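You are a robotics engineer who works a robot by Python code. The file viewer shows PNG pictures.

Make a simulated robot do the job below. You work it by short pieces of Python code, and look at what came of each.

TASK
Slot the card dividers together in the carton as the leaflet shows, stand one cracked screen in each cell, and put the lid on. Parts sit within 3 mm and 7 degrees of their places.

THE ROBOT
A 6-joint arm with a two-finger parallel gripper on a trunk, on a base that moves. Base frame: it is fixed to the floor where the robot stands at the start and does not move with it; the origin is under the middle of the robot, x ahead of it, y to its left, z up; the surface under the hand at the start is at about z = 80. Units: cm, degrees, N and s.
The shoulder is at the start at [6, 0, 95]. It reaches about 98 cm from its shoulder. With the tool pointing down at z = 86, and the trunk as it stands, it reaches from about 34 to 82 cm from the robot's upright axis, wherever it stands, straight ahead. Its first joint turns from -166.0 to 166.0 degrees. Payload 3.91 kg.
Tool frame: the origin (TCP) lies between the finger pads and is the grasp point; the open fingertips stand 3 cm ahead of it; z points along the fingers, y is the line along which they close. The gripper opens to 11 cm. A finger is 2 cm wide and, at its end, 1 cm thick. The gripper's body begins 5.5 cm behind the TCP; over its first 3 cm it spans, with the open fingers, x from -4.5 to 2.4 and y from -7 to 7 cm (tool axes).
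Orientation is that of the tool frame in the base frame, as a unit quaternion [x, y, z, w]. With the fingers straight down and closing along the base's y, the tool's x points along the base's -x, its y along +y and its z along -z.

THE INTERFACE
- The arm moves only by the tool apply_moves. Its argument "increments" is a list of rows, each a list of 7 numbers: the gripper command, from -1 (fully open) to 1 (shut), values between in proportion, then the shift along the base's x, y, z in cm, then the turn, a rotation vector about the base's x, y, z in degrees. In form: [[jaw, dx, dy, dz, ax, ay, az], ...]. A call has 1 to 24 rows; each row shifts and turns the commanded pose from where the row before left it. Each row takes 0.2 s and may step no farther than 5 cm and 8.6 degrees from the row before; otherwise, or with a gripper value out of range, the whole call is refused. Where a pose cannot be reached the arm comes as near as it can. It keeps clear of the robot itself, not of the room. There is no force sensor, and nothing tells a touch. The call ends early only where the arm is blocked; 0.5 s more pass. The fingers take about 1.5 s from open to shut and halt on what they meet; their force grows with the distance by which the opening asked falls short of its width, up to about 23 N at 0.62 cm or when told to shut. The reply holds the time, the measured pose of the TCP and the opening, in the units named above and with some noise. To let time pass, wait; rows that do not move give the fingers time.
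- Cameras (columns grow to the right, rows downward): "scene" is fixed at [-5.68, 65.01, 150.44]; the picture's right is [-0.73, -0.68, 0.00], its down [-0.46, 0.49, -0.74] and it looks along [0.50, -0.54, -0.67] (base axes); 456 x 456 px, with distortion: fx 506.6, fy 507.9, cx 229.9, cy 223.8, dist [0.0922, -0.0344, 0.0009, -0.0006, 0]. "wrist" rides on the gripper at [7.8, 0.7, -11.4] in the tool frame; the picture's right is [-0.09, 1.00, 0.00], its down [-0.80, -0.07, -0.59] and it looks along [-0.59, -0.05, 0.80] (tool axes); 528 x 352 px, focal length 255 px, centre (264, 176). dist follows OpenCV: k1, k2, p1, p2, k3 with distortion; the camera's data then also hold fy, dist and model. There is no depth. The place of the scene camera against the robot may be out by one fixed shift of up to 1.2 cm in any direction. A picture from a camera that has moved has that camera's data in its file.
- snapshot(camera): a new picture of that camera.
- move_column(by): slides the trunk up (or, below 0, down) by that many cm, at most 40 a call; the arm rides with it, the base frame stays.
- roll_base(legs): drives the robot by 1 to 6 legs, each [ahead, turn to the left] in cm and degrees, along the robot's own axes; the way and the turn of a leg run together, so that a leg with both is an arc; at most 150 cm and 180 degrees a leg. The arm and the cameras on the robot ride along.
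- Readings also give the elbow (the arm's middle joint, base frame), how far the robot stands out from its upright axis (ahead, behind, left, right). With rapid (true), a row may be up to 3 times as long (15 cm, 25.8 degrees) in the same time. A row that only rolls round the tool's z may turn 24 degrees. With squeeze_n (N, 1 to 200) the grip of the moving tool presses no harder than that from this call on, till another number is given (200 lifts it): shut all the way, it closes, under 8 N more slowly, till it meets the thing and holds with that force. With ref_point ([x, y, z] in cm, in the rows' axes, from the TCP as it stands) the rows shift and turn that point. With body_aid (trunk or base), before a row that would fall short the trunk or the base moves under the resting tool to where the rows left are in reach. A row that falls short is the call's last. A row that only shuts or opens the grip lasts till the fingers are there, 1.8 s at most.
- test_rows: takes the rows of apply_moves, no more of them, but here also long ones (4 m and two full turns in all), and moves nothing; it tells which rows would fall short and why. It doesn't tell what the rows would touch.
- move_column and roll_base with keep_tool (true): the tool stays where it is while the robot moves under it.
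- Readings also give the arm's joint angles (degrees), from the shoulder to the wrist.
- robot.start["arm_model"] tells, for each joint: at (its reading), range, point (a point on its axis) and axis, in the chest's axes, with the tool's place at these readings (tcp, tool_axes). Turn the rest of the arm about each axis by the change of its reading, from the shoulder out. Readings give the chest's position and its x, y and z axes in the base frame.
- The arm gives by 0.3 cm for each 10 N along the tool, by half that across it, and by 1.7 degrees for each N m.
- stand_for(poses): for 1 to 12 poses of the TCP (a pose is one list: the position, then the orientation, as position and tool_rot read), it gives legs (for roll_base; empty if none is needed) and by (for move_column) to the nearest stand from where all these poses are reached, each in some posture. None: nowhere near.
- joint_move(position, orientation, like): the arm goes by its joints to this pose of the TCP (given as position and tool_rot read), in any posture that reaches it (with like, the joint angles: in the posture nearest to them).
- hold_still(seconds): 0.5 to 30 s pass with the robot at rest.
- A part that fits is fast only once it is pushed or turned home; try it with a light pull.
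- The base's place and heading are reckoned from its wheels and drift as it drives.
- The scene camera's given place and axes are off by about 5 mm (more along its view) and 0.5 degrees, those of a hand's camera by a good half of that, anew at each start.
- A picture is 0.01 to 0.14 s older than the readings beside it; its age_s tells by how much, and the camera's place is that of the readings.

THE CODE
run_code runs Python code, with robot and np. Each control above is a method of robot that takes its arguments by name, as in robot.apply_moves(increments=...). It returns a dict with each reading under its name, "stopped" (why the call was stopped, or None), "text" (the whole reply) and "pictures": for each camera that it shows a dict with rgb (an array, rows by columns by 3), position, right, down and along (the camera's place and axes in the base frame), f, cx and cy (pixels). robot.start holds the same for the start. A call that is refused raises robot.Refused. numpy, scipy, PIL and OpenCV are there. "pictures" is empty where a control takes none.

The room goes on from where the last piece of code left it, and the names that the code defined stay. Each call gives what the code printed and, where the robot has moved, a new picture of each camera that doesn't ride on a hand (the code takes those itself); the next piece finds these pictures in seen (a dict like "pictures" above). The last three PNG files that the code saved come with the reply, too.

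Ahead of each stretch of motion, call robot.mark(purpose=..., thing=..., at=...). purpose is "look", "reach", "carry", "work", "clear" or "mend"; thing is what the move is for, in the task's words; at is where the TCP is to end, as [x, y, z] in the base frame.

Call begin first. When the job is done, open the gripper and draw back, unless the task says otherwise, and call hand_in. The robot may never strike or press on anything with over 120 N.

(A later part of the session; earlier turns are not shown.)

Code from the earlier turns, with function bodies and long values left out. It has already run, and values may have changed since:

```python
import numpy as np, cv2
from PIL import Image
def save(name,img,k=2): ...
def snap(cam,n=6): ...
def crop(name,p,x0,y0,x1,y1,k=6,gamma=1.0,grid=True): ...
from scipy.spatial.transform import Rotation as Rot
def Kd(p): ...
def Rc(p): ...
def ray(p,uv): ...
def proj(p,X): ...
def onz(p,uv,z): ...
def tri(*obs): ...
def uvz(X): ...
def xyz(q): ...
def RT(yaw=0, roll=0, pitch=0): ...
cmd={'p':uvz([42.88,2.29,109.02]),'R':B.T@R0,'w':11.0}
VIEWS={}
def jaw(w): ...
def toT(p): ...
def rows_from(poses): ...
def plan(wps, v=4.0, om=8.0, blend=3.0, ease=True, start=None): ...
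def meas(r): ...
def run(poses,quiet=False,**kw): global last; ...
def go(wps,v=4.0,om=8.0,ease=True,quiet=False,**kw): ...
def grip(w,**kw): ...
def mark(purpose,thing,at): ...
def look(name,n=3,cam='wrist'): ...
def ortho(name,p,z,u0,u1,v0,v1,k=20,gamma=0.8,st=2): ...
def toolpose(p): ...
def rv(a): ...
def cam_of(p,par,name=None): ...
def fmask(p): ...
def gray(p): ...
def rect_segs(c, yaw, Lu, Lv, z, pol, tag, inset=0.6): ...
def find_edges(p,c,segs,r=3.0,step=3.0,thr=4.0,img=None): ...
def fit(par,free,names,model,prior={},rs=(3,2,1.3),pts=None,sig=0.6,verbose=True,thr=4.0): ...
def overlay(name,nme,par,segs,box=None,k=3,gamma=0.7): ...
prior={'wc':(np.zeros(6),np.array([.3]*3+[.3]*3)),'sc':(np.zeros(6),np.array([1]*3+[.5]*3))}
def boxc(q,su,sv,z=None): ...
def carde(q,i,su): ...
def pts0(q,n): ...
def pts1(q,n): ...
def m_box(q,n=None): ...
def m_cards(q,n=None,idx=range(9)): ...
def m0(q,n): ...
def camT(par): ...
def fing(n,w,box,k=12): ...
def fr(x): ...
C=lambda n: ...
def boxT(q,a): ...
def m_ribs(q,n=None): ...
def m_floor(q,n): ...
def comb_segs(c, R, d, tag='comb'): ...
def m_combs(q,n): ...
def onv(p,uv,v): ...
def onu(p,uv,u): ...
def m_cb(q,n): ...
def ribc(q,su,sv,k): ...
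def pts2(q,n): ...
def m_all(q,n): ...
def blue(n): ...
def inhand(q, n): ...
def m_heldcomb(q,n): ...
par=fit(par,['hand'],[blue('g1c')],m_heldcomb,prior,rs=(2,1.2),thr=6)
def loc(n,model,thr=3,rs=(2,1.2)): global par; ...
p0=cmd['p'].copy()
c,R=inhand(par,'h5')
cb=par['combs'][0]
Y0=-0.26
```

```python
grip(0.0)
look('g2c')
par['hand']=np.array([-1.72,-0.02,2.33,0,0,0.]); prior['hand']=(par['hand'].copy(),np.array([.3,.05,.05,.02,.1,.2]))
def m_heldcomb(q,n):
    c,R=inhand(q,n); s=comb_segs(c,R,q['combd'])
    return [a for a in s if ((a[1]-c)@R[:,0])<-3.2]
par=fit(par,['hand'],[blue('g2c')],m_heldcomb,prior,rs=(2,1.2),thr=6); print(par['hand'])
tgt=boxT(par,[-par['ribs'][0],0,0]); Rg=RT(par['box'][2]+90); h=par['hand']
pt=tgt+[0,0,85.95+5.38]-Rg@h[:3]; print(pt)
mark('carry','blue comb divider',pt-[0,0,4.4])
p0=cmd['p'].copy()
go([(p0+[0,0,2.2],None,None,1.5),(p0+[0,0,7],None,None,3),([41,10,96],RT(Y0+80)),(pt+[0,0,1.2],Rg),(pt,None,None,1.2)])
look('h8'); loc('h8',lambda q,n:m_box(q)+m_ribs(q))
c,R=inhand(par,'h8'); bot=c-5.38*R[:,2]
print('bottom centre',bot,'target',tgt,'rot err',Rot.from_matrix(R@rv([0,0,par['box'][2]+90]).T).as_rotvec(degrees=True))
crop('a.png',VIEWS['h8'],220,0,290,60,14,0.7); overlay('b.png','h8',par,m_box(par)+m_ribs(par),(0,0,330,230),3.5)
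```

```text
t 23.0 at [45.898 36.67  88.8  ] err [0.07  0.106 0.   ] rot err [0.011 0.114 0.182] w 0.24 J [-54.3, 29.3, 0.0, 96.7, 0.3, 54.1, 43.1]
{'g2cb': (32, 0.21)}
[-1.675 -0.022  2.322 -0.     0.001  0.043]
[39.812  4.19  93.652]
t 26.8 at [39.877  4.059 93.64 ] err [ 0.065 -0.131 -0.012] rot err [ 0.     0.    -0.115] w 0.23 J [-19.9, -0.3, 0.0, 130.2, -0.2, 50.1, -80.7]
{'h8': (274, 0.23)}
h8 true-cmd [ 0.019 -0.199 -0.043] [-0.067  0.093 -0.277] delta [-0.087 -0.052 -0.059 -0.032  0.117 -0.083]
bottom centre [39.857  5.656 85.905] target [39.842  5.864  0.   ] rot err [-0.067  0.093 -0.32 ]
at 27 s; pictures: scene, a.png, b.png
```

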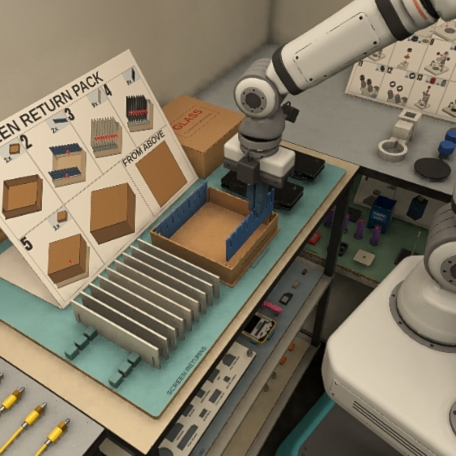

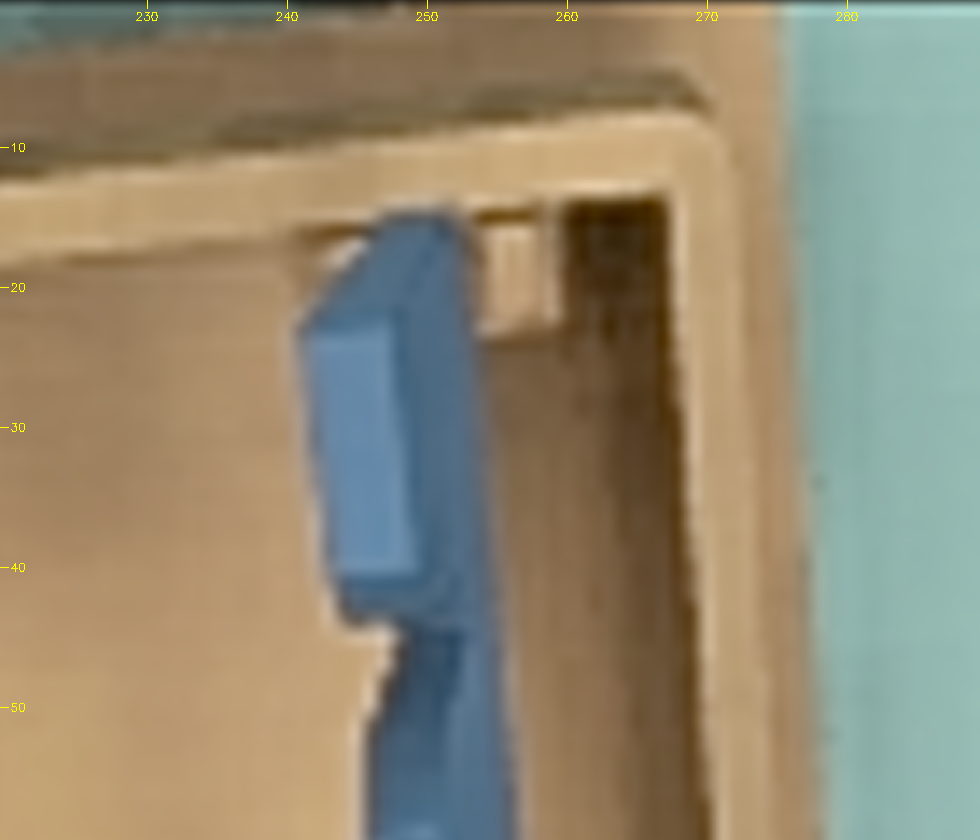

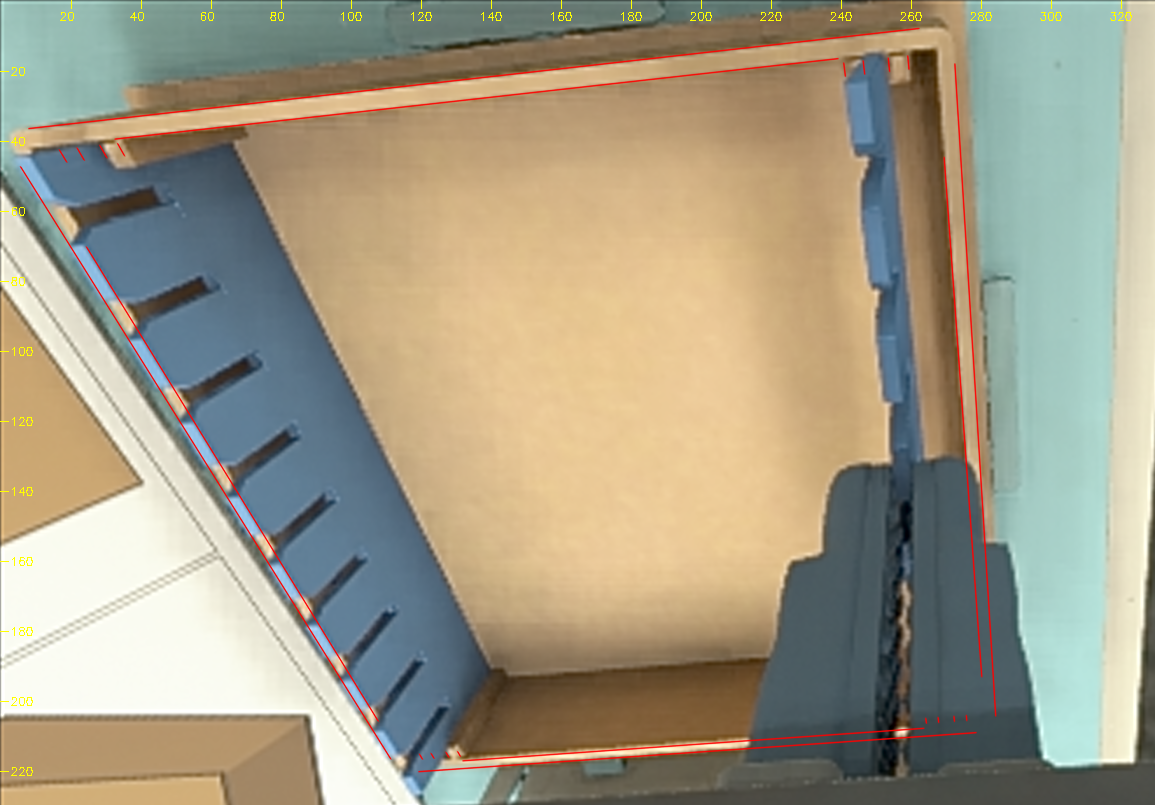

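```python
def m_nofar(q,n): return [s for s in m_box(q) if not s[0].endswith('far')]+[s for s in m_ribs(q) if s[1][0]<47]+m_floor(q,'w1')[2:]
loc('h8',m_nofar)
c,R=inhand(par,'h8'); bot=c-5.38*R[:,2]; e=Rot.from_matrix(R@rv([0,0,par['box'][2]+90]).T).as_rotvec(degrees=True)
print('bottom centre',bot,'target',tgt,'rot err',e)
d=tgt-bot; d[2]=-0.25
go([(cmd['p']+d*[1,0.85,1],rv([0,0,-e[2]*0.7])@cmd['R'],None,0.5)])
look('h9'); loc('h9',m_nofar)
c,R=inhand(par,'h9'); bot=c-5.38*R[:,2]; e=Rot.from_matrix(R@rv([0,0,par['box'][2]+90]).T).as_rotvec(degrees=True)
print('bottom centre',bot,'target',tgt,'rot err',e)
crop('a.png',VIEWS['h9'],220,0,290,60,14,0.7)
```

```text
{'h8': (188, 0.16)}
h8 true-cmd [ 0.011 -0.2    0.015] [-0.073  0.019 -0.288] delta [-0.095 -0.054 -0.001 -0.038  0.043 -0.094]
bottom centre [39.859  5.654 85.963] target [39.842  5.864  0.   ] rot err [-0.073  0.019 -0.331]
t 27.5 at [39.873  4.243 93.54 ] err [ 0.077 -0.126  0.138] rot err [-0.073  0.089  0.065] w 0.23 J [-20.2, 0.0, 0.0, 130.2, -0.2, 49.9, -80.8]
{'h9': (185, 0.13)}
h9 true-cmd [ 0.077 -0.187  0.107] [-0.085  0.144 -0.342] delta [-0.022 -0.06  -0.012 -0.049  0.036 -0.36 ]
bottom centre [39.886  5.845 85.804] target [39.842  5.864  0.   ] rot err [-0.085  0.144 -0.154]
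at 27 s; pictures: scene, a.png
```

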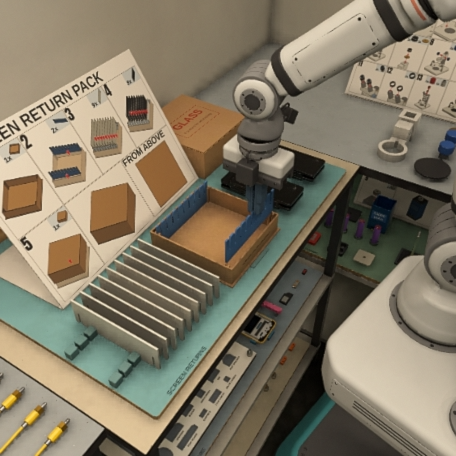

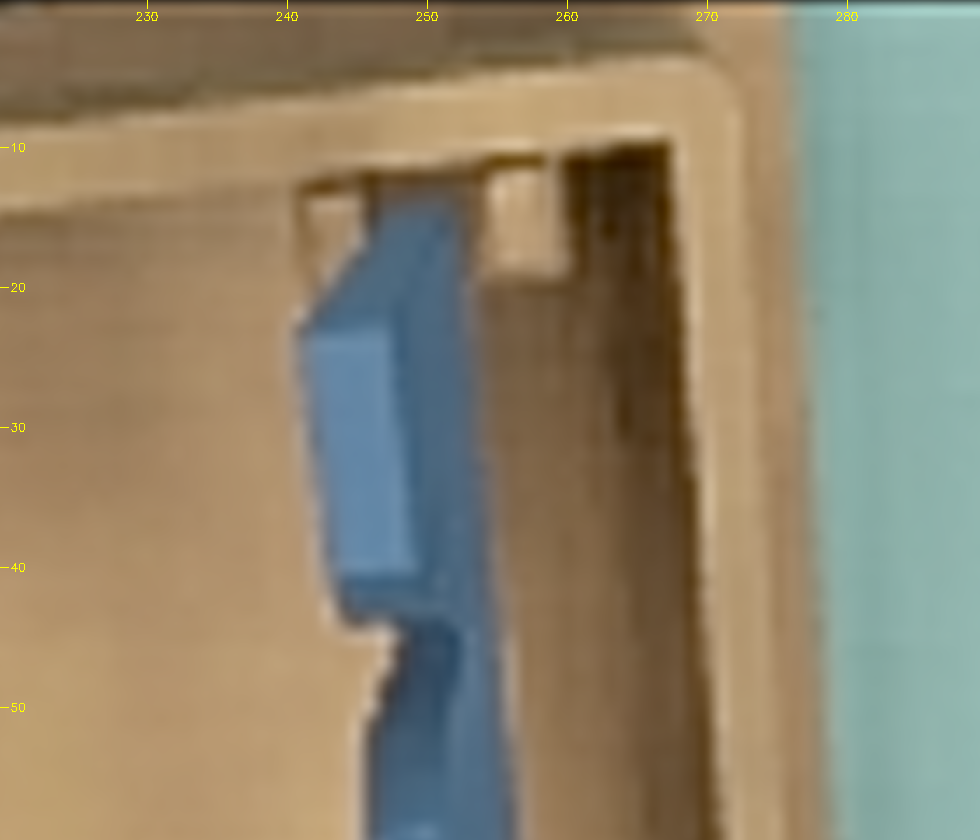

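```python
p0=cmd['p'].copy()
go([(p0+[-0.04,0,-0.3],None,None,0.4),(p0+[-0.04,0,-1.3],None,None,0.6)])
look('h10'); loc('h10',m_nofar); print(inhand(par,'h10')[0])
Image.fromarray(np.hstack([crop(None,VIEWS[n],225,5,285,150,7,0.7) for n in('h9','h10')])).save('c.png')
```

```text
t 28.6 at [39.863  4.194 92.1  ] err [ 0.108 -0.175 -0.002] rot err [-0.38   0.281 -0.024] w 0.23 J [-20.4, 1.3, 0.0, 131.2, -0.3, 47.7, -80.4]
{'h10': (181, 0.16)}
h10 true-cmd [ 0.097 -0.157  0.135] [-0.29   0.189  0.061] delta [ 0.026 -0.015  0.032  0.021 -0.027  0.111]
[39.866  5.874 89.906]
at 29 s; pictures: scene, c.png
```

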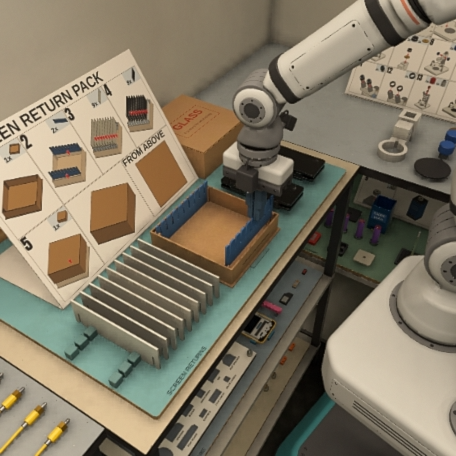

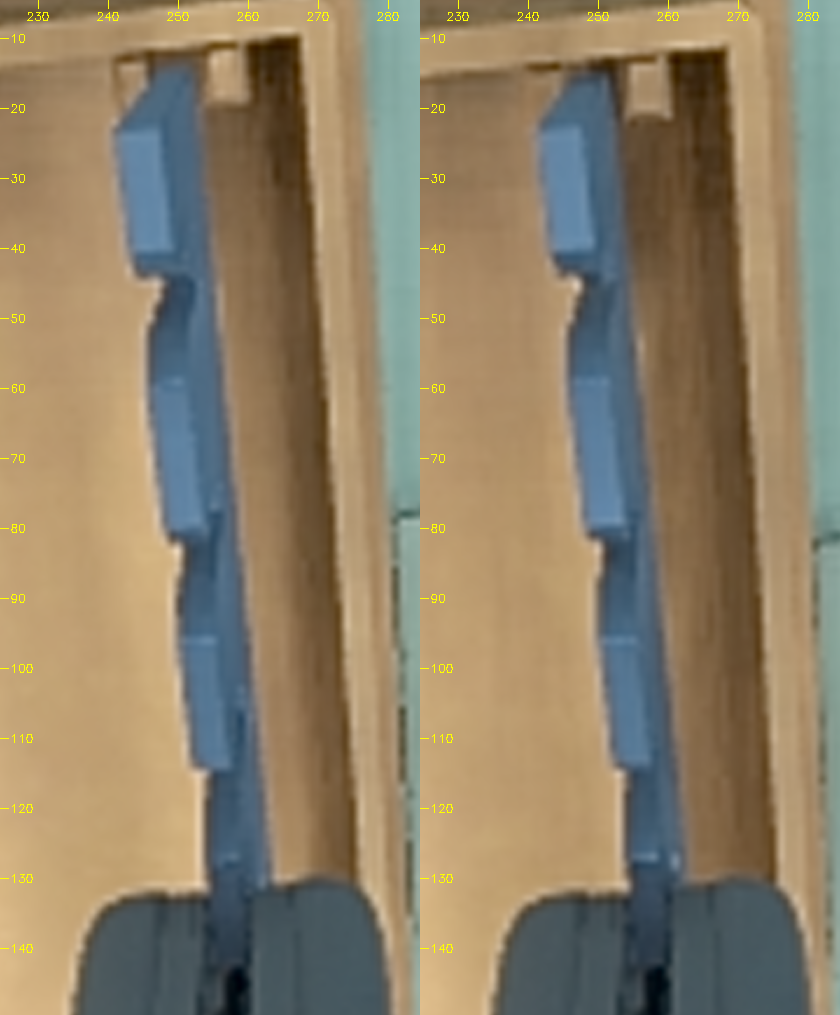

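```python
p0=cmd['p'].copy()
mark('work','blue comb divider',p0+[0,0,-3.15])
go([(p0+[0,0,-2.5],None,None,1.2),(p0+[0,0,-3.15],None,None,0.4)])
look('h11'); loc('h11',m_nofar); print(inhand(par,'h11')[0])
assert inhand(par,'h11')[0][2]<87.05
p0=cmd['p'].copy()
mark('clear','blue comb divider',p0+[0,0,3])
grip(1.1,quiet=True)
cd=par['cards'][0]
mark('reach','grey card divider',[cd[0]-2,cd[1],88.6])
go([(p0+[0,0,3.5],None,None,2.0),([cd[0]-2.3,cd[1]-2,93],RT(Y0)),([cd[0]-2,cd[1],91.5],None,None,2.5)])
look('k0'); look('k0s',3,'scene'); loc('k0',lambda q,n:m_cards(q,idx=range(0,7)),thr=6)
crop('a.png',VIEWS['k0'],0,0,400,240,3.4,0.7)
```

```text
t 29.8 at [39.922  4.233 89.16 ] err [ 0.166 -0.135  0.208] rot err [-0.307  0.193 -0.024] w 0.23 J [-20.3, 4.4, 0.0, 133.4, -0.3, 42.2, -80.6]
{'h11': (125, 0.18)}
h11 true-cmd [ 0.135 -0.171  0.305] [-0.191  0.099  0.014] delta [-0.026 -0.074  0.023 -0.02  -0.007  0.035]
[39.91   5.864 86.93 ]
t 34.3 at [45.672 18.116 91.54 ] err [ 0.107 -0.021  0.04 ] rot err [-0.103  0.125  0.068] w 1.13 J [-36.9, 14.0, 0.0, 115.7, -0.2, 50.4, 26.0]
{'k0': (538, 0.12)}
k0 true-cmd [ 0.183 -0.087  0.122] [-0.089 -0.042  0.087] delta [ 0.104  0.055 -0.029  0.073 -0.05   0.032]
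at 34 s; pictures: scene, a.png
```

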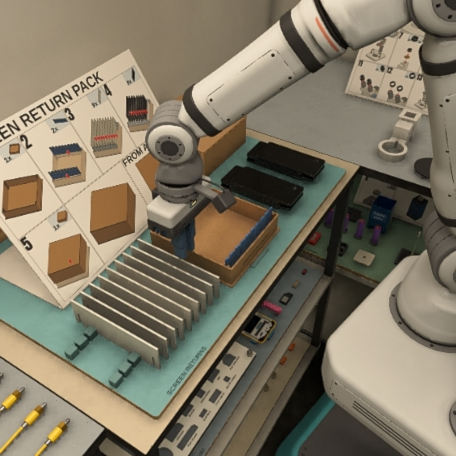

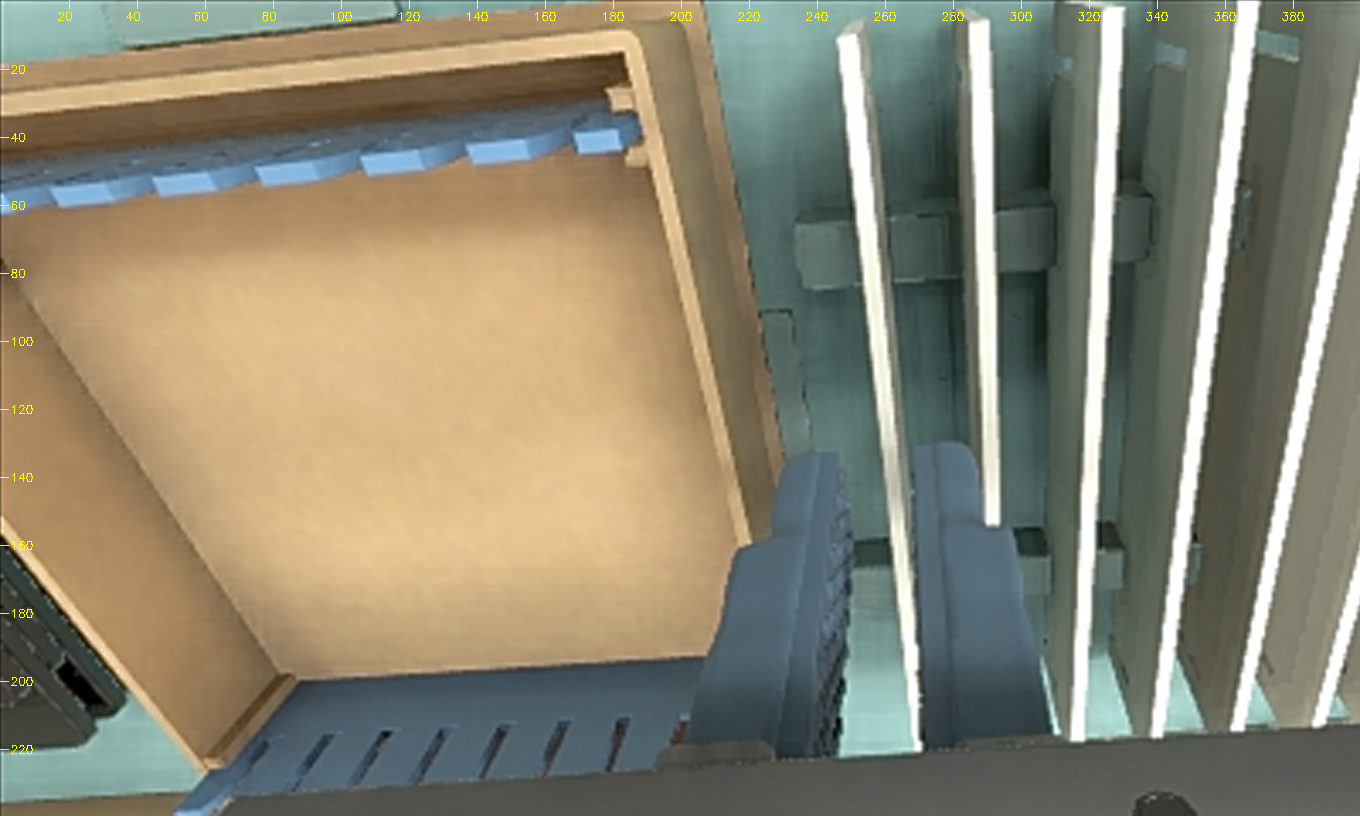

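```python
def m_heldcard(q,n):
    c,R=inhand(q,n); L=q['cardd'][0]/2; t=q['cardd'][1]/2
    return [('s',c+R@[-L+.2,s*t,0],c+R@[-4.2,s*t,0],R@[0,-s,0]) for s in(-1,1)]+[('e',c+R@[-L,-.1,0],c+R@[-L,.1,0],R@[1,0,0])]
def slot(k,du=0): return boxT(par,[du,1.792*(k-4),0])
def m_rim(q,n): return [s for s in m_box(q) if s[0] in('outnear','innear','outleft','inleft','outright','inright')]
def pick_card(i):
    global par
    cd=par['cards'][i]
    go([([cd[0]-2.4,cd[1]+0.03,88.45],RT(Y0),None,1.3)],quiet=True)
    grip(0.0,quiet=True); n='kc%d'%i; look(n); loc(n,lambda q,n:m_cards(q,idx=range(i+1,min(9,i+6)))+m_rim(q,n)[:0] if i<7 else m_rim(q,n),thr=5)
    P,R=C(n)['tool']; h0=R.T@(np.array([cd[0],cd[1],par['cardd'][2]])-P); h0[1]=-0.02
    par['hand']=np.r_[h0,0,0,0]; prior['hand']=(par['hand'].copy(),np.array([.1,.05,.03,.02,.1,.15]))
    par=fit(par,['hand'],[n],m_heldcard,prior,rs=(2.5,1.2),thr=8); print('hand',h0,par['hand'],'w',last['width'])
    assert 0.12<last['width']<0.4
def carry_card(i,k):
    tgt=slot(k); Rg=RT(par['box'][2]); h=par['hand']; pt=tgt+[0,0,87.35+5.38]-Rg@h[:3]
    mark('carry','grey card divider',pt-[0,0,5.8]); p0=cmd['p'].copy()
    go([(p0+[0,0,2.2],None,None,1.6),(p0+[0,0,7.3],None,None,3),([pt[0],pt[1]+1.5,p0[2]+7.4],Rg),(pt+[0,0,0.6],None,None,2.0),(pt,None,None,1.0)])
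pick_card(0); carry_card(0,0)
look('kh0'); loc('kh0',m_rim); look('kh0s',3,'scene')
c,R=inhand(par,'kh0'); print('bottom centre',c-5.38*R[:,2],'target',slot(0),Rot.from_matrix(R@rv([0,0,par['box'][2]]).T).as_rotvec(degrees=True))
overlay('a.png','kh0',par,m_rim(par,0)+m_heldcard(par,'kh0'),(180,0,528,240),3.8)
```

```text
{'kc0': (316, 0.16)}
kc0 true-cmd [ 0.158 -0.172  0.144] [ 0.041 -0.009 -0.092] delta [ 0.073 -0.08  -0.011  0.03  -0.004 -0.046]
{'kc0': (59, 0.22)}
hand [-2.241 -0.02   1.953] [-2.271 -0.029  1.961 -0.    -0.009 -0.02 ] w 0.18
t 38.7 at [45.303 -1.479 94.66 ] err [ 0.09  -0.179 -0.031] rot err [-0.103  0.125 -0.044] w 0.18 J [-10.6, 5.5, 0.0, 121.5, -0.1, 53.1, -0.1]
{'kh0': (187, 0.08)}
kh0 true-cmd [ 0.111 -0.304  0.134] [-0.014  0.019 -0.038] delta [ 0.051 -0.112  0.108  0.052 -0.018  0.041]
bottom centre [47.593 -1.648 87.483] target [47.484 -1.34   0.   ] [-0.014  0.01  -0.017]
at 39 s; pictures: scene, a.png
```

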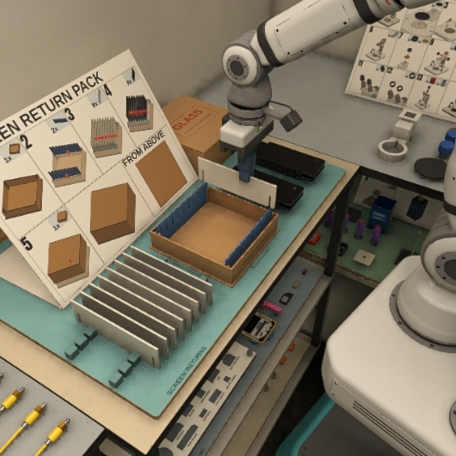

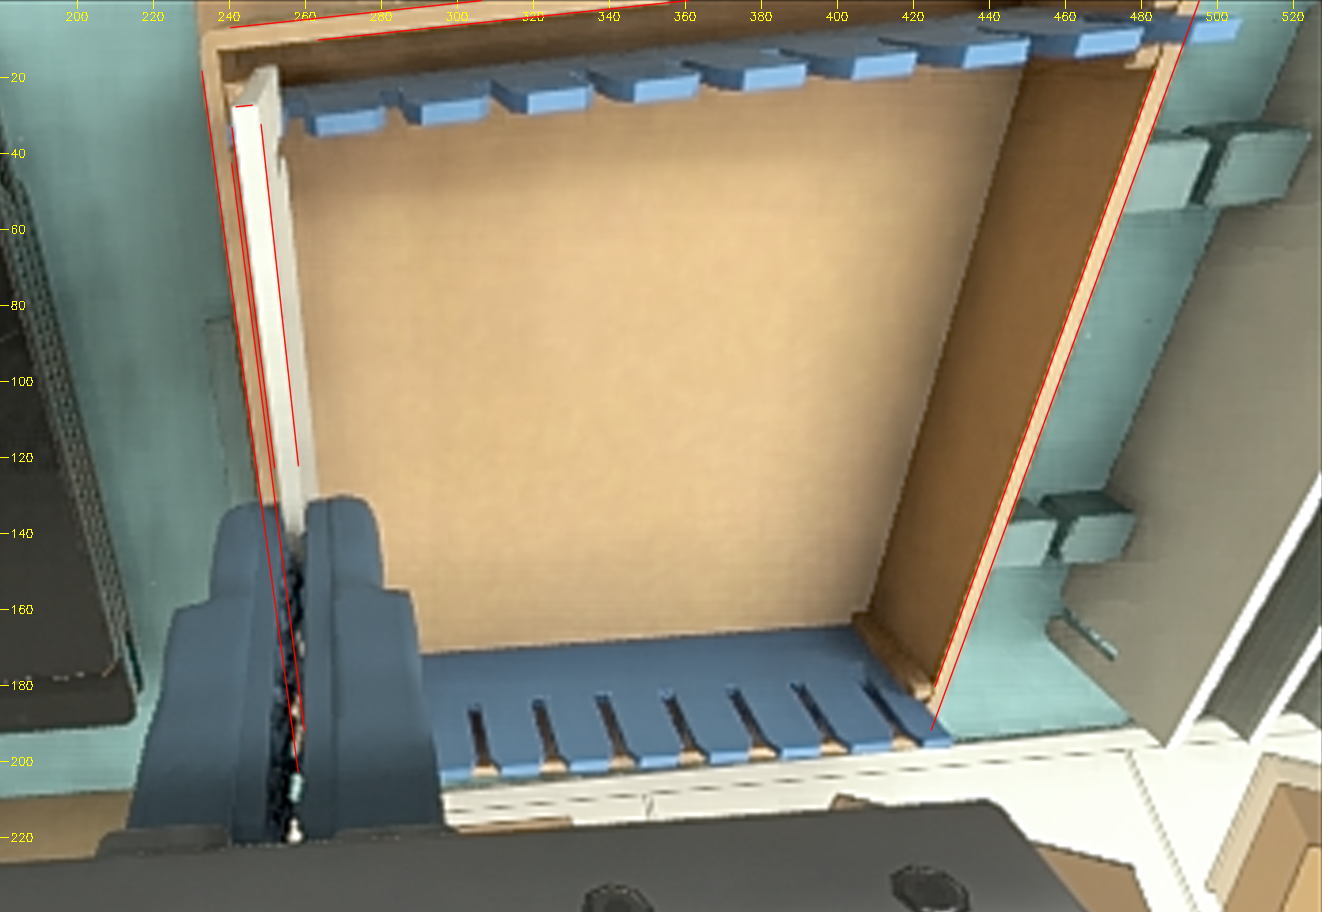

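```python
par['cin']=np.array([[39.84,5.86,89.73],[55.19,5.79,89.73]]); par['cinz']=np.array([86.9])
prior['cin']=(par['cin'].copy(),np.array([[.15,.1,.3]]*2))
def m_cin(q,n):
    s=[]
    for j,c in enumerate(q['cin']):
        t=comb_segs(np.array([c[0],c[1],q['cinz'][0]]),rv([0,0,c[2]]),q['combd'])
        if n.startswith('kh0'): t=[a for a in t if a[1][1]>-0.9]
        s+=t
    return s
par=fit(par,['cin'],[blue('kh0'),blue('k0'),blue('k0s')],m_cin,prior,rs=(2,1.2),thr=6); print(par['cin'],fit.sd['cin'])
overlay('a.png','kh0',par,m_cin(par,'kh0'),(230,0,450,210),6)
```

```text
{'kh0b': (86, 0.3), 'k0b': (56, 0.32), 'k0sb': (40, 0.6)}
[[39.844  5.883 89.734]
 [55.19   5.791 89.73 ]] [[0.004 0.012 0.048]
 [0.113 0.074 0.296]]
at 39 s; pictures: a.png
```

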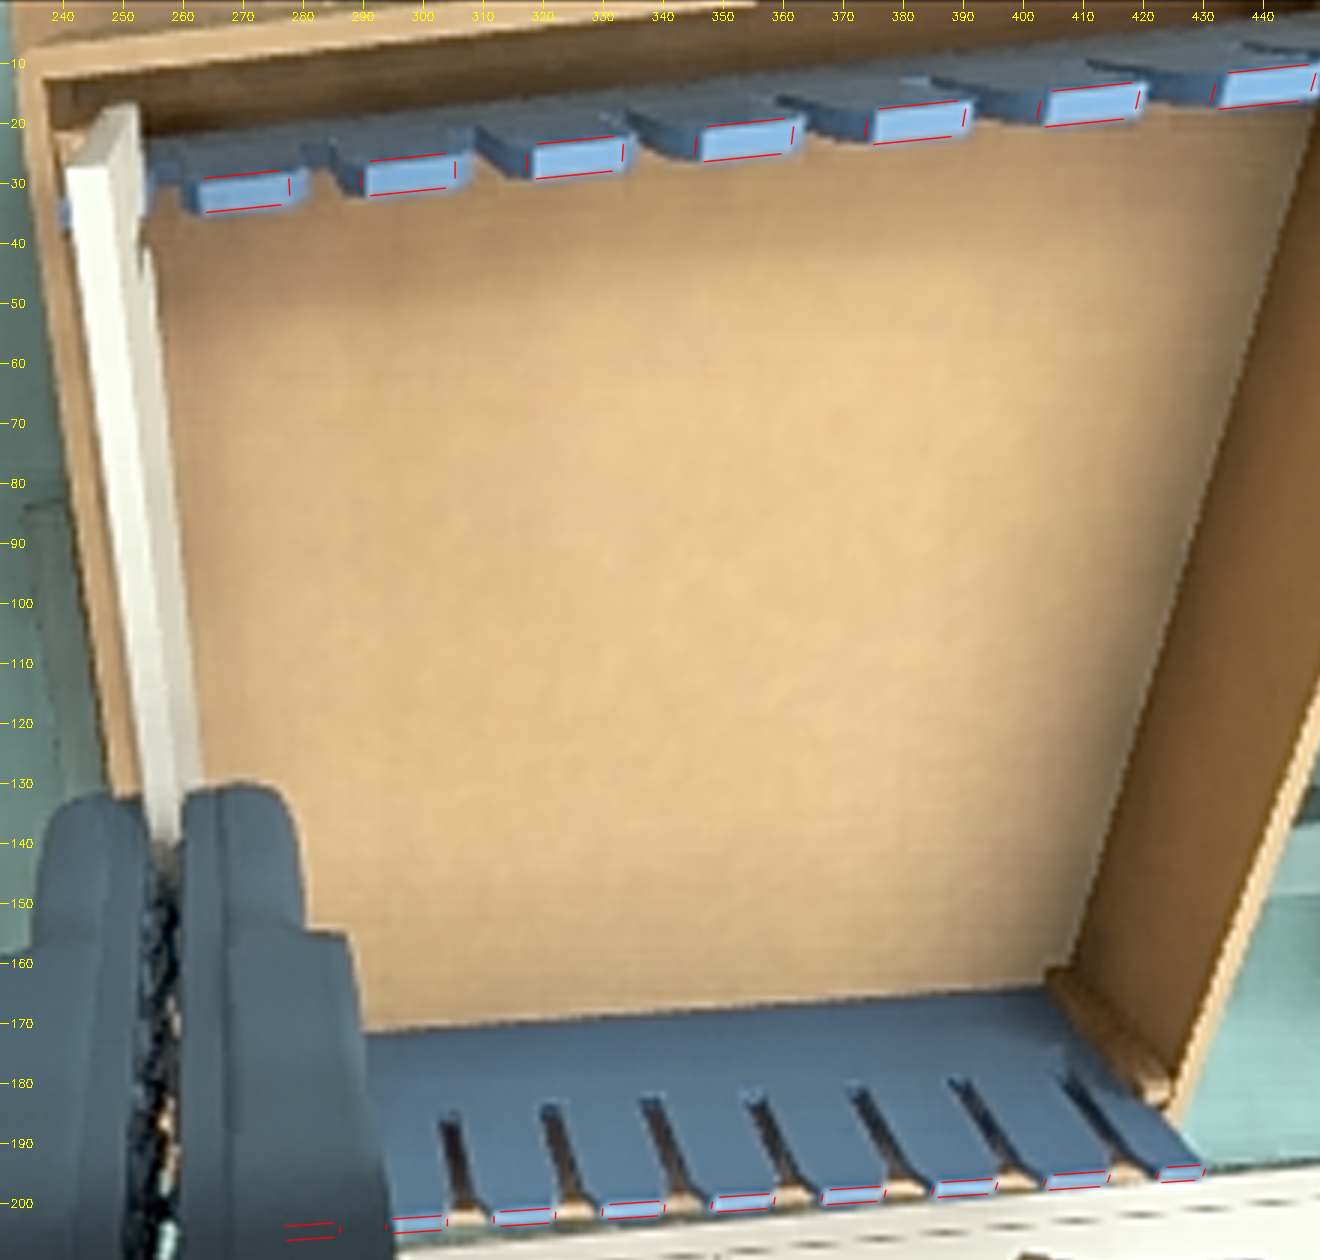

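```python
def card_err(n,k):
    c,R=inhand(par,n); bot=c-5.38*R[:,2]; e=Rot.from_matrix(R@rv([0,0,par['box'][2]]).T).as_rotvec(degrees=True)
    d=slot(k)-bot; print(n,'bottom',bot,'needs',d[:2],'rot err',e); return d,e,bot
d,e,bot=card_err('kh0',0)
go([(cmd['p']+[d[0],d[1]*0.9,-0.35],None,None,0.5)],quiet=True)
look('ki0'); loc('ki0',m_rim); d,e,bot=card_err('ki0',0)
crop('a.png',VIEWS['ki0'],220,0,310,60,12,0.7)
```

```text
kh0 bottom [47.593 -1.648 87.483] needs [-0.109  0.307] rot err [-0.014  0.01  -0.017]
{'ki0': (182, 0.09)}
ki0 true-cmd [ 0.104 -0.218  0.121] [-0.085 -0.067 -0.09 ] delta [-0.003 -0.009  0.003 -0.006 -0.033  0.031]
ki0 bottom [47.488 -1.297 87.124] needs [-0.004 -0.044] rot err [-0.085 -0.076 -0.07 ]
at 40 s; pictures: scene, a.png
```

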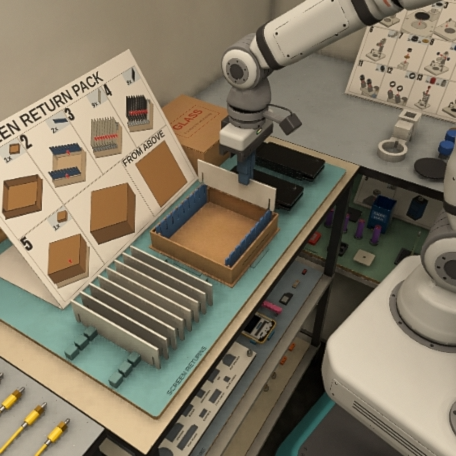

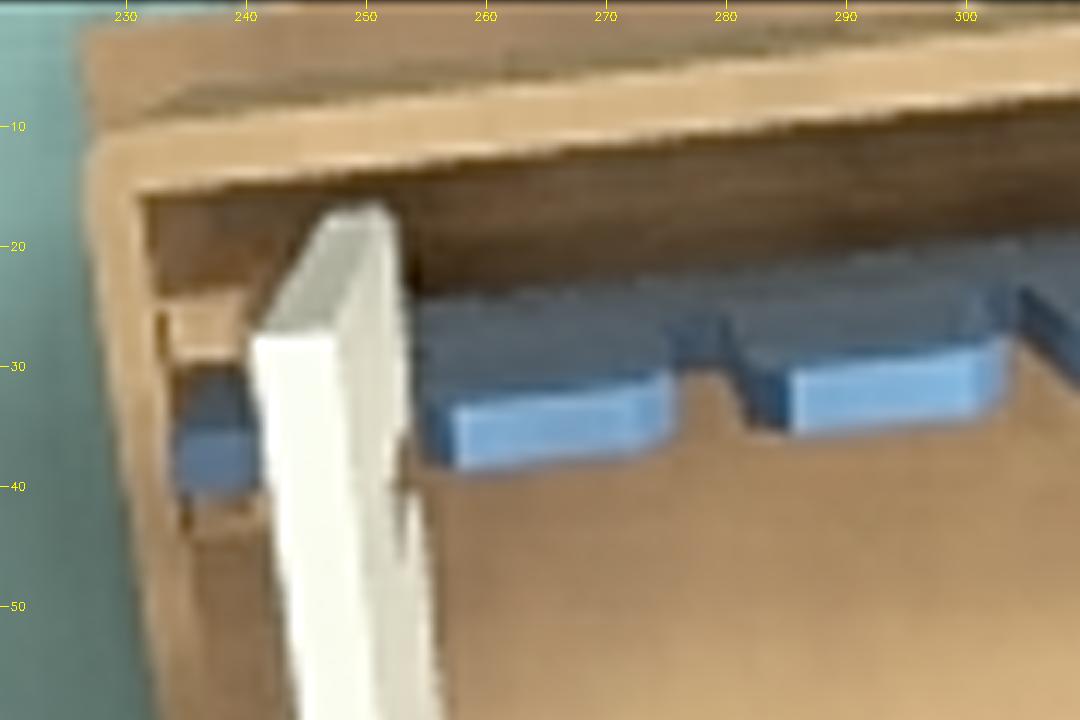

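```python
p0=cmd['p']+[d[0],d[1],0]; ztot=bot[2]-81.53
mark('work','grey card divider',p0-[0,0,ztot])
go([(p0+[0,0,-3.5],None,None,0.8)])
look('kj0'); loc('kj0',m_rim); d,e,bot=card_err('kj0',0)
Image.fromarray(np.hstack([crop(None,VIEWS[n],225,5,285,150,7,0.7) for n in('ki0','kj0')])).save('c.png')
```

```text
t 41.3 at [45.192 -1.315 90.87 ] err [ 0.092 -0.248  0.029] rot err [ 0.     0.    -0.044] w 0.18 J [-11.0, 8.5, 0.0, 124.6, -0.1, 46.9, 0.3]
{'kj0': (181, 0.1)}
kj0 true-cmd [ 0.056 -0.246  0.132] [-0.02  -0.051 -0.098] delta [-0.018  0.007  0.04   0.033 -0.014  0.012]
kj0 bottom [47.434 -1.36  83.634] needs [0.05 0.02] rot err [-0.02  -0.06  -0.077]
at 41 s; pictures: scene, c.png
```

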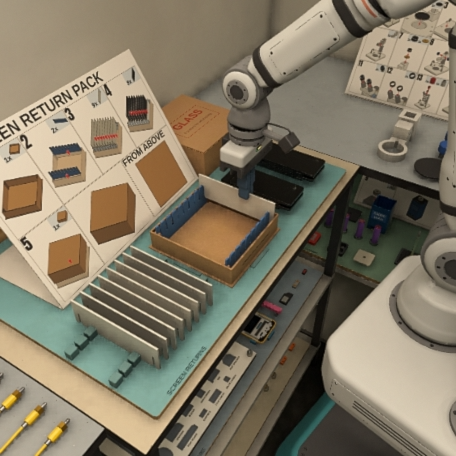

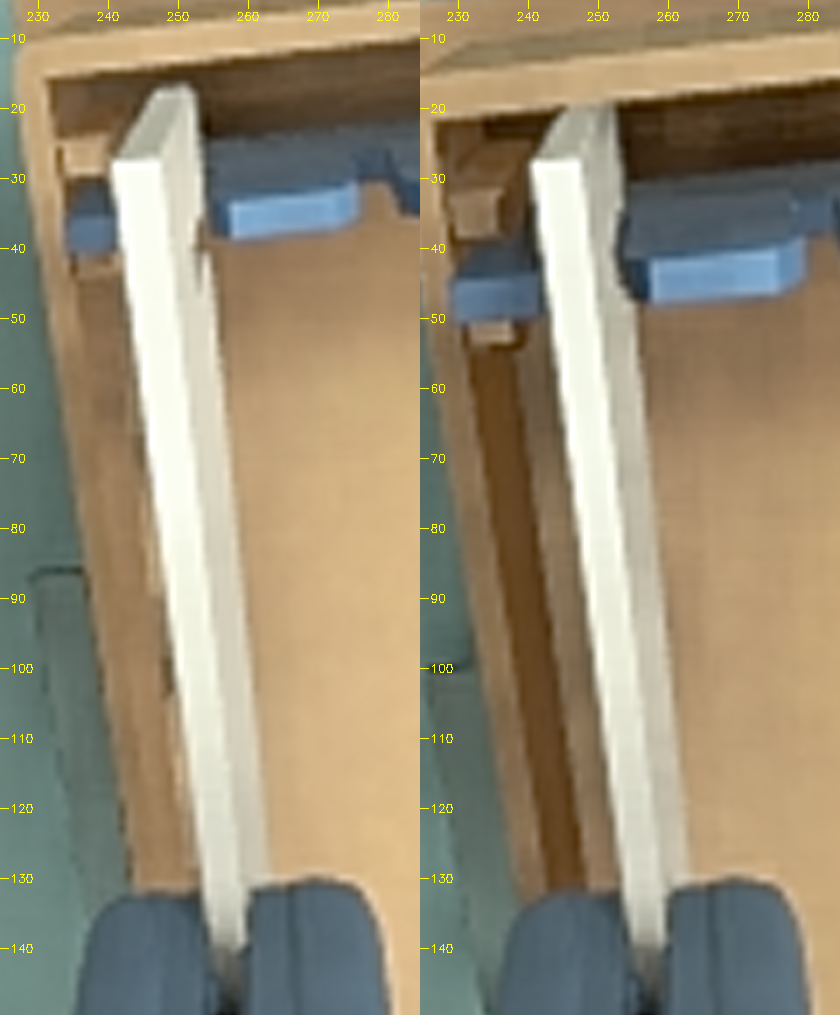

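```python
p0=cmd['p']+[d[0],d[1],-(bot[2]-81.53)]
go([(p0+[0,0,0.4],None,None,1.0),(p0+[0,0,-0.3],None,None,0.4)])
look('kk0'); loc('kk0',m_rim); d,e,bot=card_err('kk0',0)
go([(p0+[0,0,0.3],None,None,0.4)])
look('kl0'); loc('kl0',m_rim); d,e,bot=card_err('kl0',0)
Image.fromarray(np.hstack([crop(None,VIEWS[n],225,5,285,150,7,0.7) for n in('kk0','kl0')])).save('c.png')
```

```text
t 42.5 at [45.17  -1.168 88.88 ] err [ 0.02  -0.12   0.444] rot err [-0.103  0.125 -0.044] w 0.18 J [-11.1, 10.9, 0.0, 125.6, -0.2, 43.5, 0.4]
{'kk0': (137, 0.1)}
kk0 true-cmd [ 0.136 -0.18   0.44 ] [-0.156  0.046 -0.102] delta [ 0.063 -0.03   0.026  0.011 -0.014 -0.056]
kk0 bottom [47.552 -1.291 81.534] needs [-0.068 -0.049] rot err [-0.156  0.037 -0.082]
t 43.5 at [45.278 -1.189 89.18 ] err [ 0.128 -0.142  0.144] rot err [ 0.     0.    -0.044] w 0.18 J [-11.2, 10.4, 0.0, 125.6, -0.2, 44.0, 0.5]
{'kl0': (143, 0.1)}
kl0 true-cmd [ 0.116 -0.19   0.127] [-0.102  0.016 -0.113] delta [ 0.059 -0.082 -0.011 -0.036 -0.015 -0.034]
kl0 bottom [47.536 -1.295 81.822] needs [-0.052 -0.045] rot err [-0.102  0.007 -0.092]
at 43 s; pictures: scene, c.png
```

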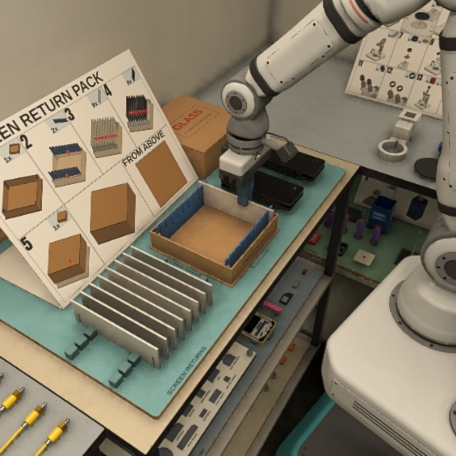

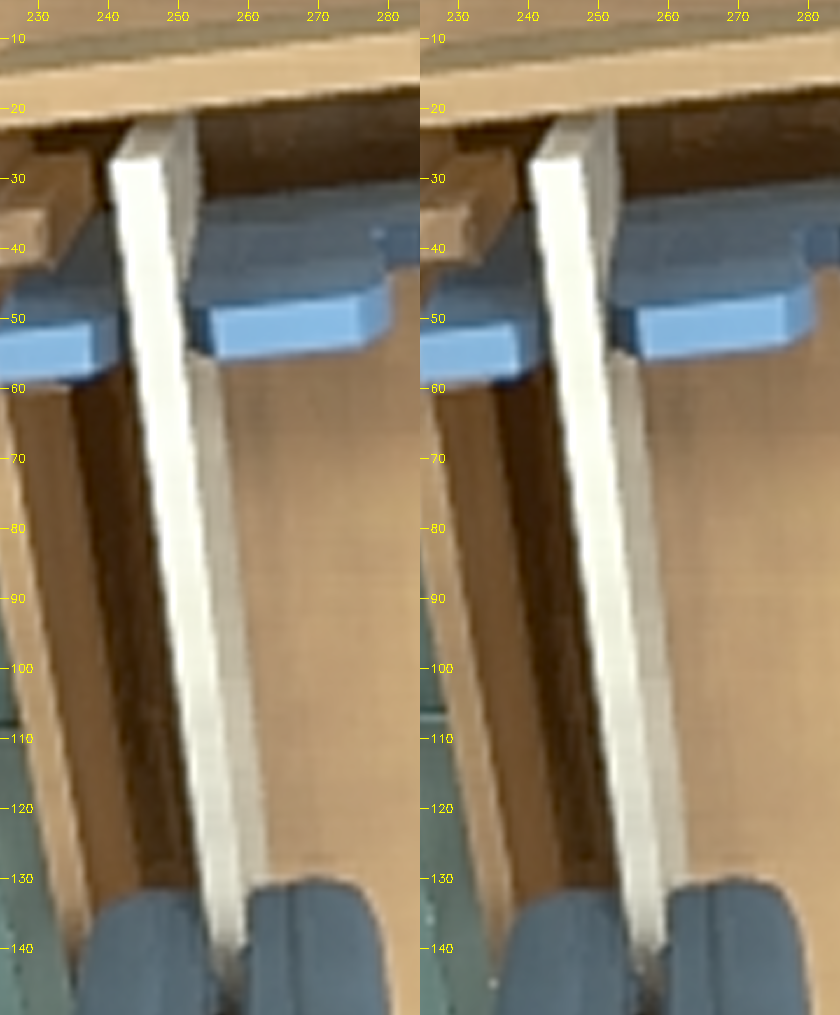

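```python
placed=[0]; rackleft=list(range(1,9)); extra_occ=[]
def occluders(q,n):
    O=[]
    for k in placed: O.append((slot(k)+[0,0,84.2],rv([0,0,q['box'][2]]),np.array([8.75,.27,2.7])))
    for i in rackleft: c=q['cards'][i]; O.append((np.array([c[0],c[1],83.95]),rv([0,0,c[2]]),np.array([8.75,.2,2.7])))
    for c in q['cin']: O.append((np.array([c[0],c[1],84.2]),rv([0,0,q['box'][2]]),np.array([.22,8.35,2.7])))
    if held is not None:
        c,R=inhand(q,n); O.append((c-held[2]*R[:,2],R,np.array(held)))
    return O+extra_occ
def visible(X,cam,O):
    d=cam-X; L=np.linalg.norm(d); d/=L
    for c,R,h in O:
        o=(X-c)@R; dd=d@R; dd=np.where(np.abs(dd)<1e-9,1e-9,dd); t1=(-h-o)/dd; t2=(h-o)/dd
        a=np.max(np.minimum(t1,t2)); b=np.min(np.maximum(t1,t2))
        if b>max(a,0.25) and a<L: return False
    return True
def vis_segs(segs,n,step=1.5):
    cam=C(n)['position']; O=occluders(par,n); out=[]
    for nm,A,Bq,N in segs:
        m=max(1,int(np.linalg.norm(Bq-A)/step))
        for j in range(m):
            a=A+(Bq-A)*j/m; b=A+(Bq-A)*(j+1)/m
            if all(visible(x+s*0.1*N,cam,O) for x in(a,b) for s in(-1,1)): out.append((nm,a,b,N))
    return out
def loc2(n,thr=4):
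    par['d_'+n]=np.zeros(6)
    segs=vis_segs([s for s in m_box(par) if not s[0].endswith('far')]+m_cards(par,idx=rackleft),n)
    loc2.segs=segs
    return loc(n,lambda q,_:segs,thr=thr,rs=(3.5,2,1.2))
held=None; bias=np.array([0.11,-0.24,0.13]); pbias=np.array([0.12,-0.1,0.13])
def release_and_reach(i):
    global held
    p0=cmd['p'].copy(); mark('clear','grey card divider',p0+[0,0,2.6]); grip(0.72,quiet=True); held=None
    cd=par['cards'][i]; pt=np.array([cd[0]-2.3,cd[1],88.58])-pbias
    mark('reach','grey card divider',pt)
    go([(p0+[0,0,2.0],None,None,1.5),(p0+[0,1.0,3.4],None,None,2.0),(pt+[0,-1.5,3.6],RT(Y0),1.1),(pt+[0,0,2.2],None,None,2.0),(pt,None,None,1.3)],quiet=True)
def grab_card(i):
    global par,held
    cd=par['cards'][i]
    n='kp%d'%i; look(n,1); P,R=loc2(n); assert abs(P[1]-cd[1])<0.3
    grip(0.0,quiet=True); rackleft.remove(i); n='kc%d'%i; look(n,2); par['d_'+n]=np.zeros(6)
    h0=R.T@(np.array([cd[0],cd[1],par['cardd'][2]])-P); h0[1]=-0.025
    par['hand']=np.r_[h0,0,0,0]; prior['hand']=(par['hand'].copy(),np.array([.1,.05,.03,.02,.1,.15]))
    par=fit(par,['hand'],[n],m_heldcard,prior,rs=(2.5,1.2),thr=8); print('hand',h0,par['hand'],'w',last['width'])
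    assert 0.12<last['width']<0.4; held=(8.8,.25,2.7)
def carry_card(i,k):
    tgt=slot(k); Rg=RT(par['box'][2]); h=par['hand']; pt=tgt+[0,0,87.3+5.38]-Rg@h[:3]-bias
    mark('carry','grey card divider',pt-[0,0,5.8]); p0=cmd['p'].copy()
    go([(p0+[0,0,2.2],None,None,1.6),(p0+[0,0,6.6],None,None,3),(p0+[0,-1.5,7.4],None,None,3),([pt[0],pt[1]+1.5,p0[2]+7.3],Rg),(pt+[0,0,0.5],None,None,2.0),(pt,None,None,1.0)],quiet=True)
def insert_card(k):
    global bias
    n='kh%d'%k; look(n,2); P,R=loc2(n); d,e,bot=card_err(n,k); bias=0.5*bias+0.5*(P-cmd['p'])
    if np.abs(d[:2]).max()>0.16:
        go([(cmd['p']+[d[0],d[1]*0.9,-0.2],None,None,0.5)],quiet=True); n='ki%d'%k; look(n,2); loc2(n); d,e,bot=card_err(n,k)
    assert np.abs(d[:2]).max()<0.17 and np.abs(e).max()<0.5
    p0=cmd['p']+[d[0],d[1],0]; z=bot[2]-81.53
    mark('work','grey card divider',p0-[0,0,z])
    go([(p0+[0,0,-0.4],None,None,0.5),(p0+[0,0,-z+0.5],None,None,1.0),(p0+[0,0,-z-0.12],None,None,0.5)],quiet=True)
    n='kk%d'%k; look(n,2); loc2(n); d,e,bot=card_err(n,k)
    h=par['hand'].copy(); q=fit(par,['hand'],[n],m_heldcard,prior,rs=(2.5,1.2),thr=8); print('slip',q['hand']-h,len(fit.O[n]))
    assert bot[2]<81.68 and np.abs(q['hand']-h)[:3].max()<0.08 and len(fit.O[n])>40
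    placed.append(k)
go([(cmd['p']+[-0.04,-0.04,-0.35],None,None,0.4)],quiet=True)
release_and_reach(1); grab_card(1); carry_card(1,1); insert_card(1)
overlay('a.png','kk1',par,loc2.segs,(100,0,528,240),3.2)
```

```text
{'kp1': (911, 0.2)}
kp1 true-cmd [ 0.077 -0.154  0.158] [-0.227 -0.265 -0.194] delta [-0.049  0.012  0.032 -0.112 -0.124 -0.115]
{'kc1': (58, 0.21)}
hand [-2.333 -0.025  1.977] [-2.319 -0.026  1.985 -0.    -0.009 -0.025] w 0.19
{'kh1': (276, 0.12)}
kh1 true-cmd [ 0.026 -0.19   0.121] [ 0.039 -0.234 -0.068] delta [-0.007 -0.079  0.014  0.163 -0.083 -0.001]
kh1 bottom [47.439  0.504 87.301] needs [ 0.053 -0.052] rot err [ 0.039 -0.243 -0.043]
{'kk1': (304, 0.1)}
kk1 true-cmd [ 0.051 -0.212  0.225] [-0.13  -0.207 -0.118] delta [-0.037 -0.035 -0.024 -0.025 -0.01  -0.017]
kk1 bottom [47.514  0.406 81.513] needs [-0.022  0.046] rot err [-0.131 -0.216 -0.093]
{'kk1': (58, 0.21)}
slip [-0.002  0.002 -0.001  0.     0.001  0.009] 58
at 53 s; pictures: scene, a.png
```

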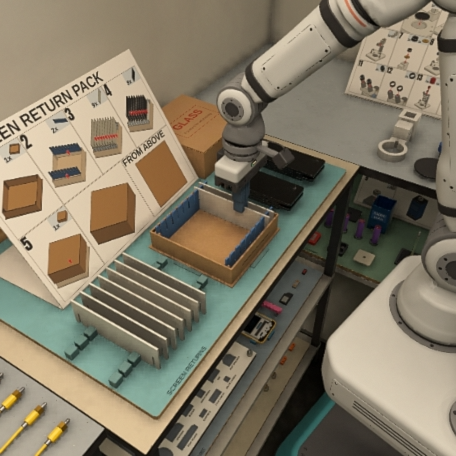

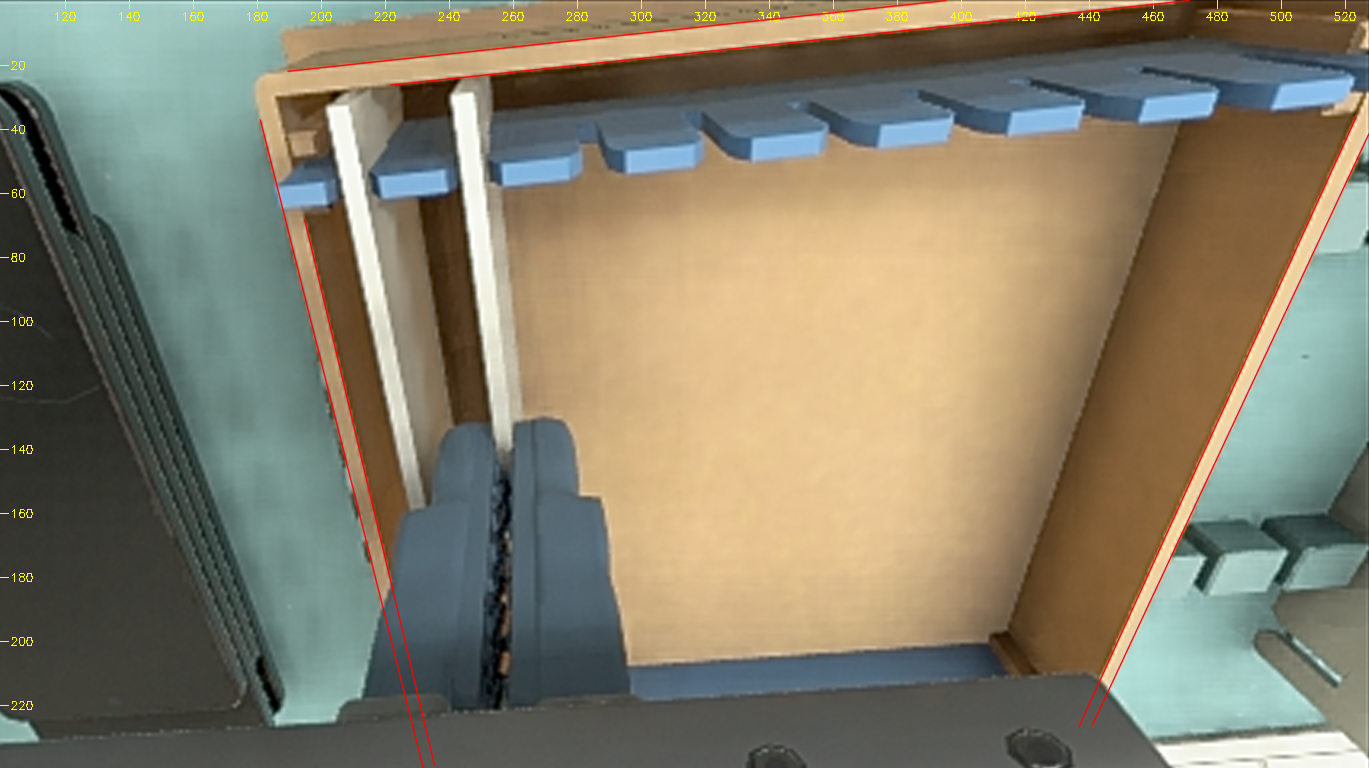

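```python
import io,contextlib
def quietly(f,*a):
    b=io.StringIO()
    try:
        with contextlib.redirect_stdout(b): f(*a)
    finally:
        print('\n'.join(l for l in b.getvalue().splitlines() if not l.startswith('{') and 'true-cmd' not in l))
def do_card(i): release_and_reach(i); grab_card(i); carry_card(i,i); insert_card(i)
for i in (2,3,4): quietly(do_card,i)
overlay('a.png','kk4',par,loc2.segs,(0,0,528,240),2.6)
```

```text
hand [-2.249 -0.025  1.908] [-2.235 -0.024  1.917 -0.    -0.01  -0.041] w 0.18
kh2 bottom [47.46   2.313 87.263] needs [ 0.041 -0.069] rot err [ 0.198 -0.147 -0.019]
kk2 bottom [47.52   2.291 81.561] needs [-0.019 -0.048] rot err [ 0.04   0.051 -0.28 ]
slip [ 0.001  0.004 -0.     0.    -0.001  0.039] 59
hand [-2.445 -0.025  1.983] [-2.437 -0.024  1.991 -0.    -0.01  -0.034] w 0.24
kh3 bottom [47.546  4.079 87.394] needs [-0.037 -0.043] rot err [ 0.114 -0.071 -0.256]
kk3 bottom [47.455  4.065 81.523] needs [ 0.054 -0.03 ] rot err [ 0.011  0.028 -0.306]
slip [-0.001  0.003 -0.001  0.     0.001  0.031] 55
hand [-2.338 -0.025  1.884] [-2.311 -0.015  1.895 -0.    -0.012 -0.017] w 0.21
kh4 bottom [47.684  5.779 87.303] needs [-0.165  0.049] rot err [-0.086 -0.244 -0.278]
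ki4 bottom [47.493  5.852 87.147] needs [ 0.025 -0.024] rot err [-0.052 -0.259 -0.305]
kk4 bottom [47.51   5.931 81.617] needs [ 0.008 -0.104] rot err [-0.2   -0.135 -0.08 ]
slip [-0.002 -0.003 -0.002  0.     0.002  0.017] 58
at 80 s; pictures: scene, a.png
```

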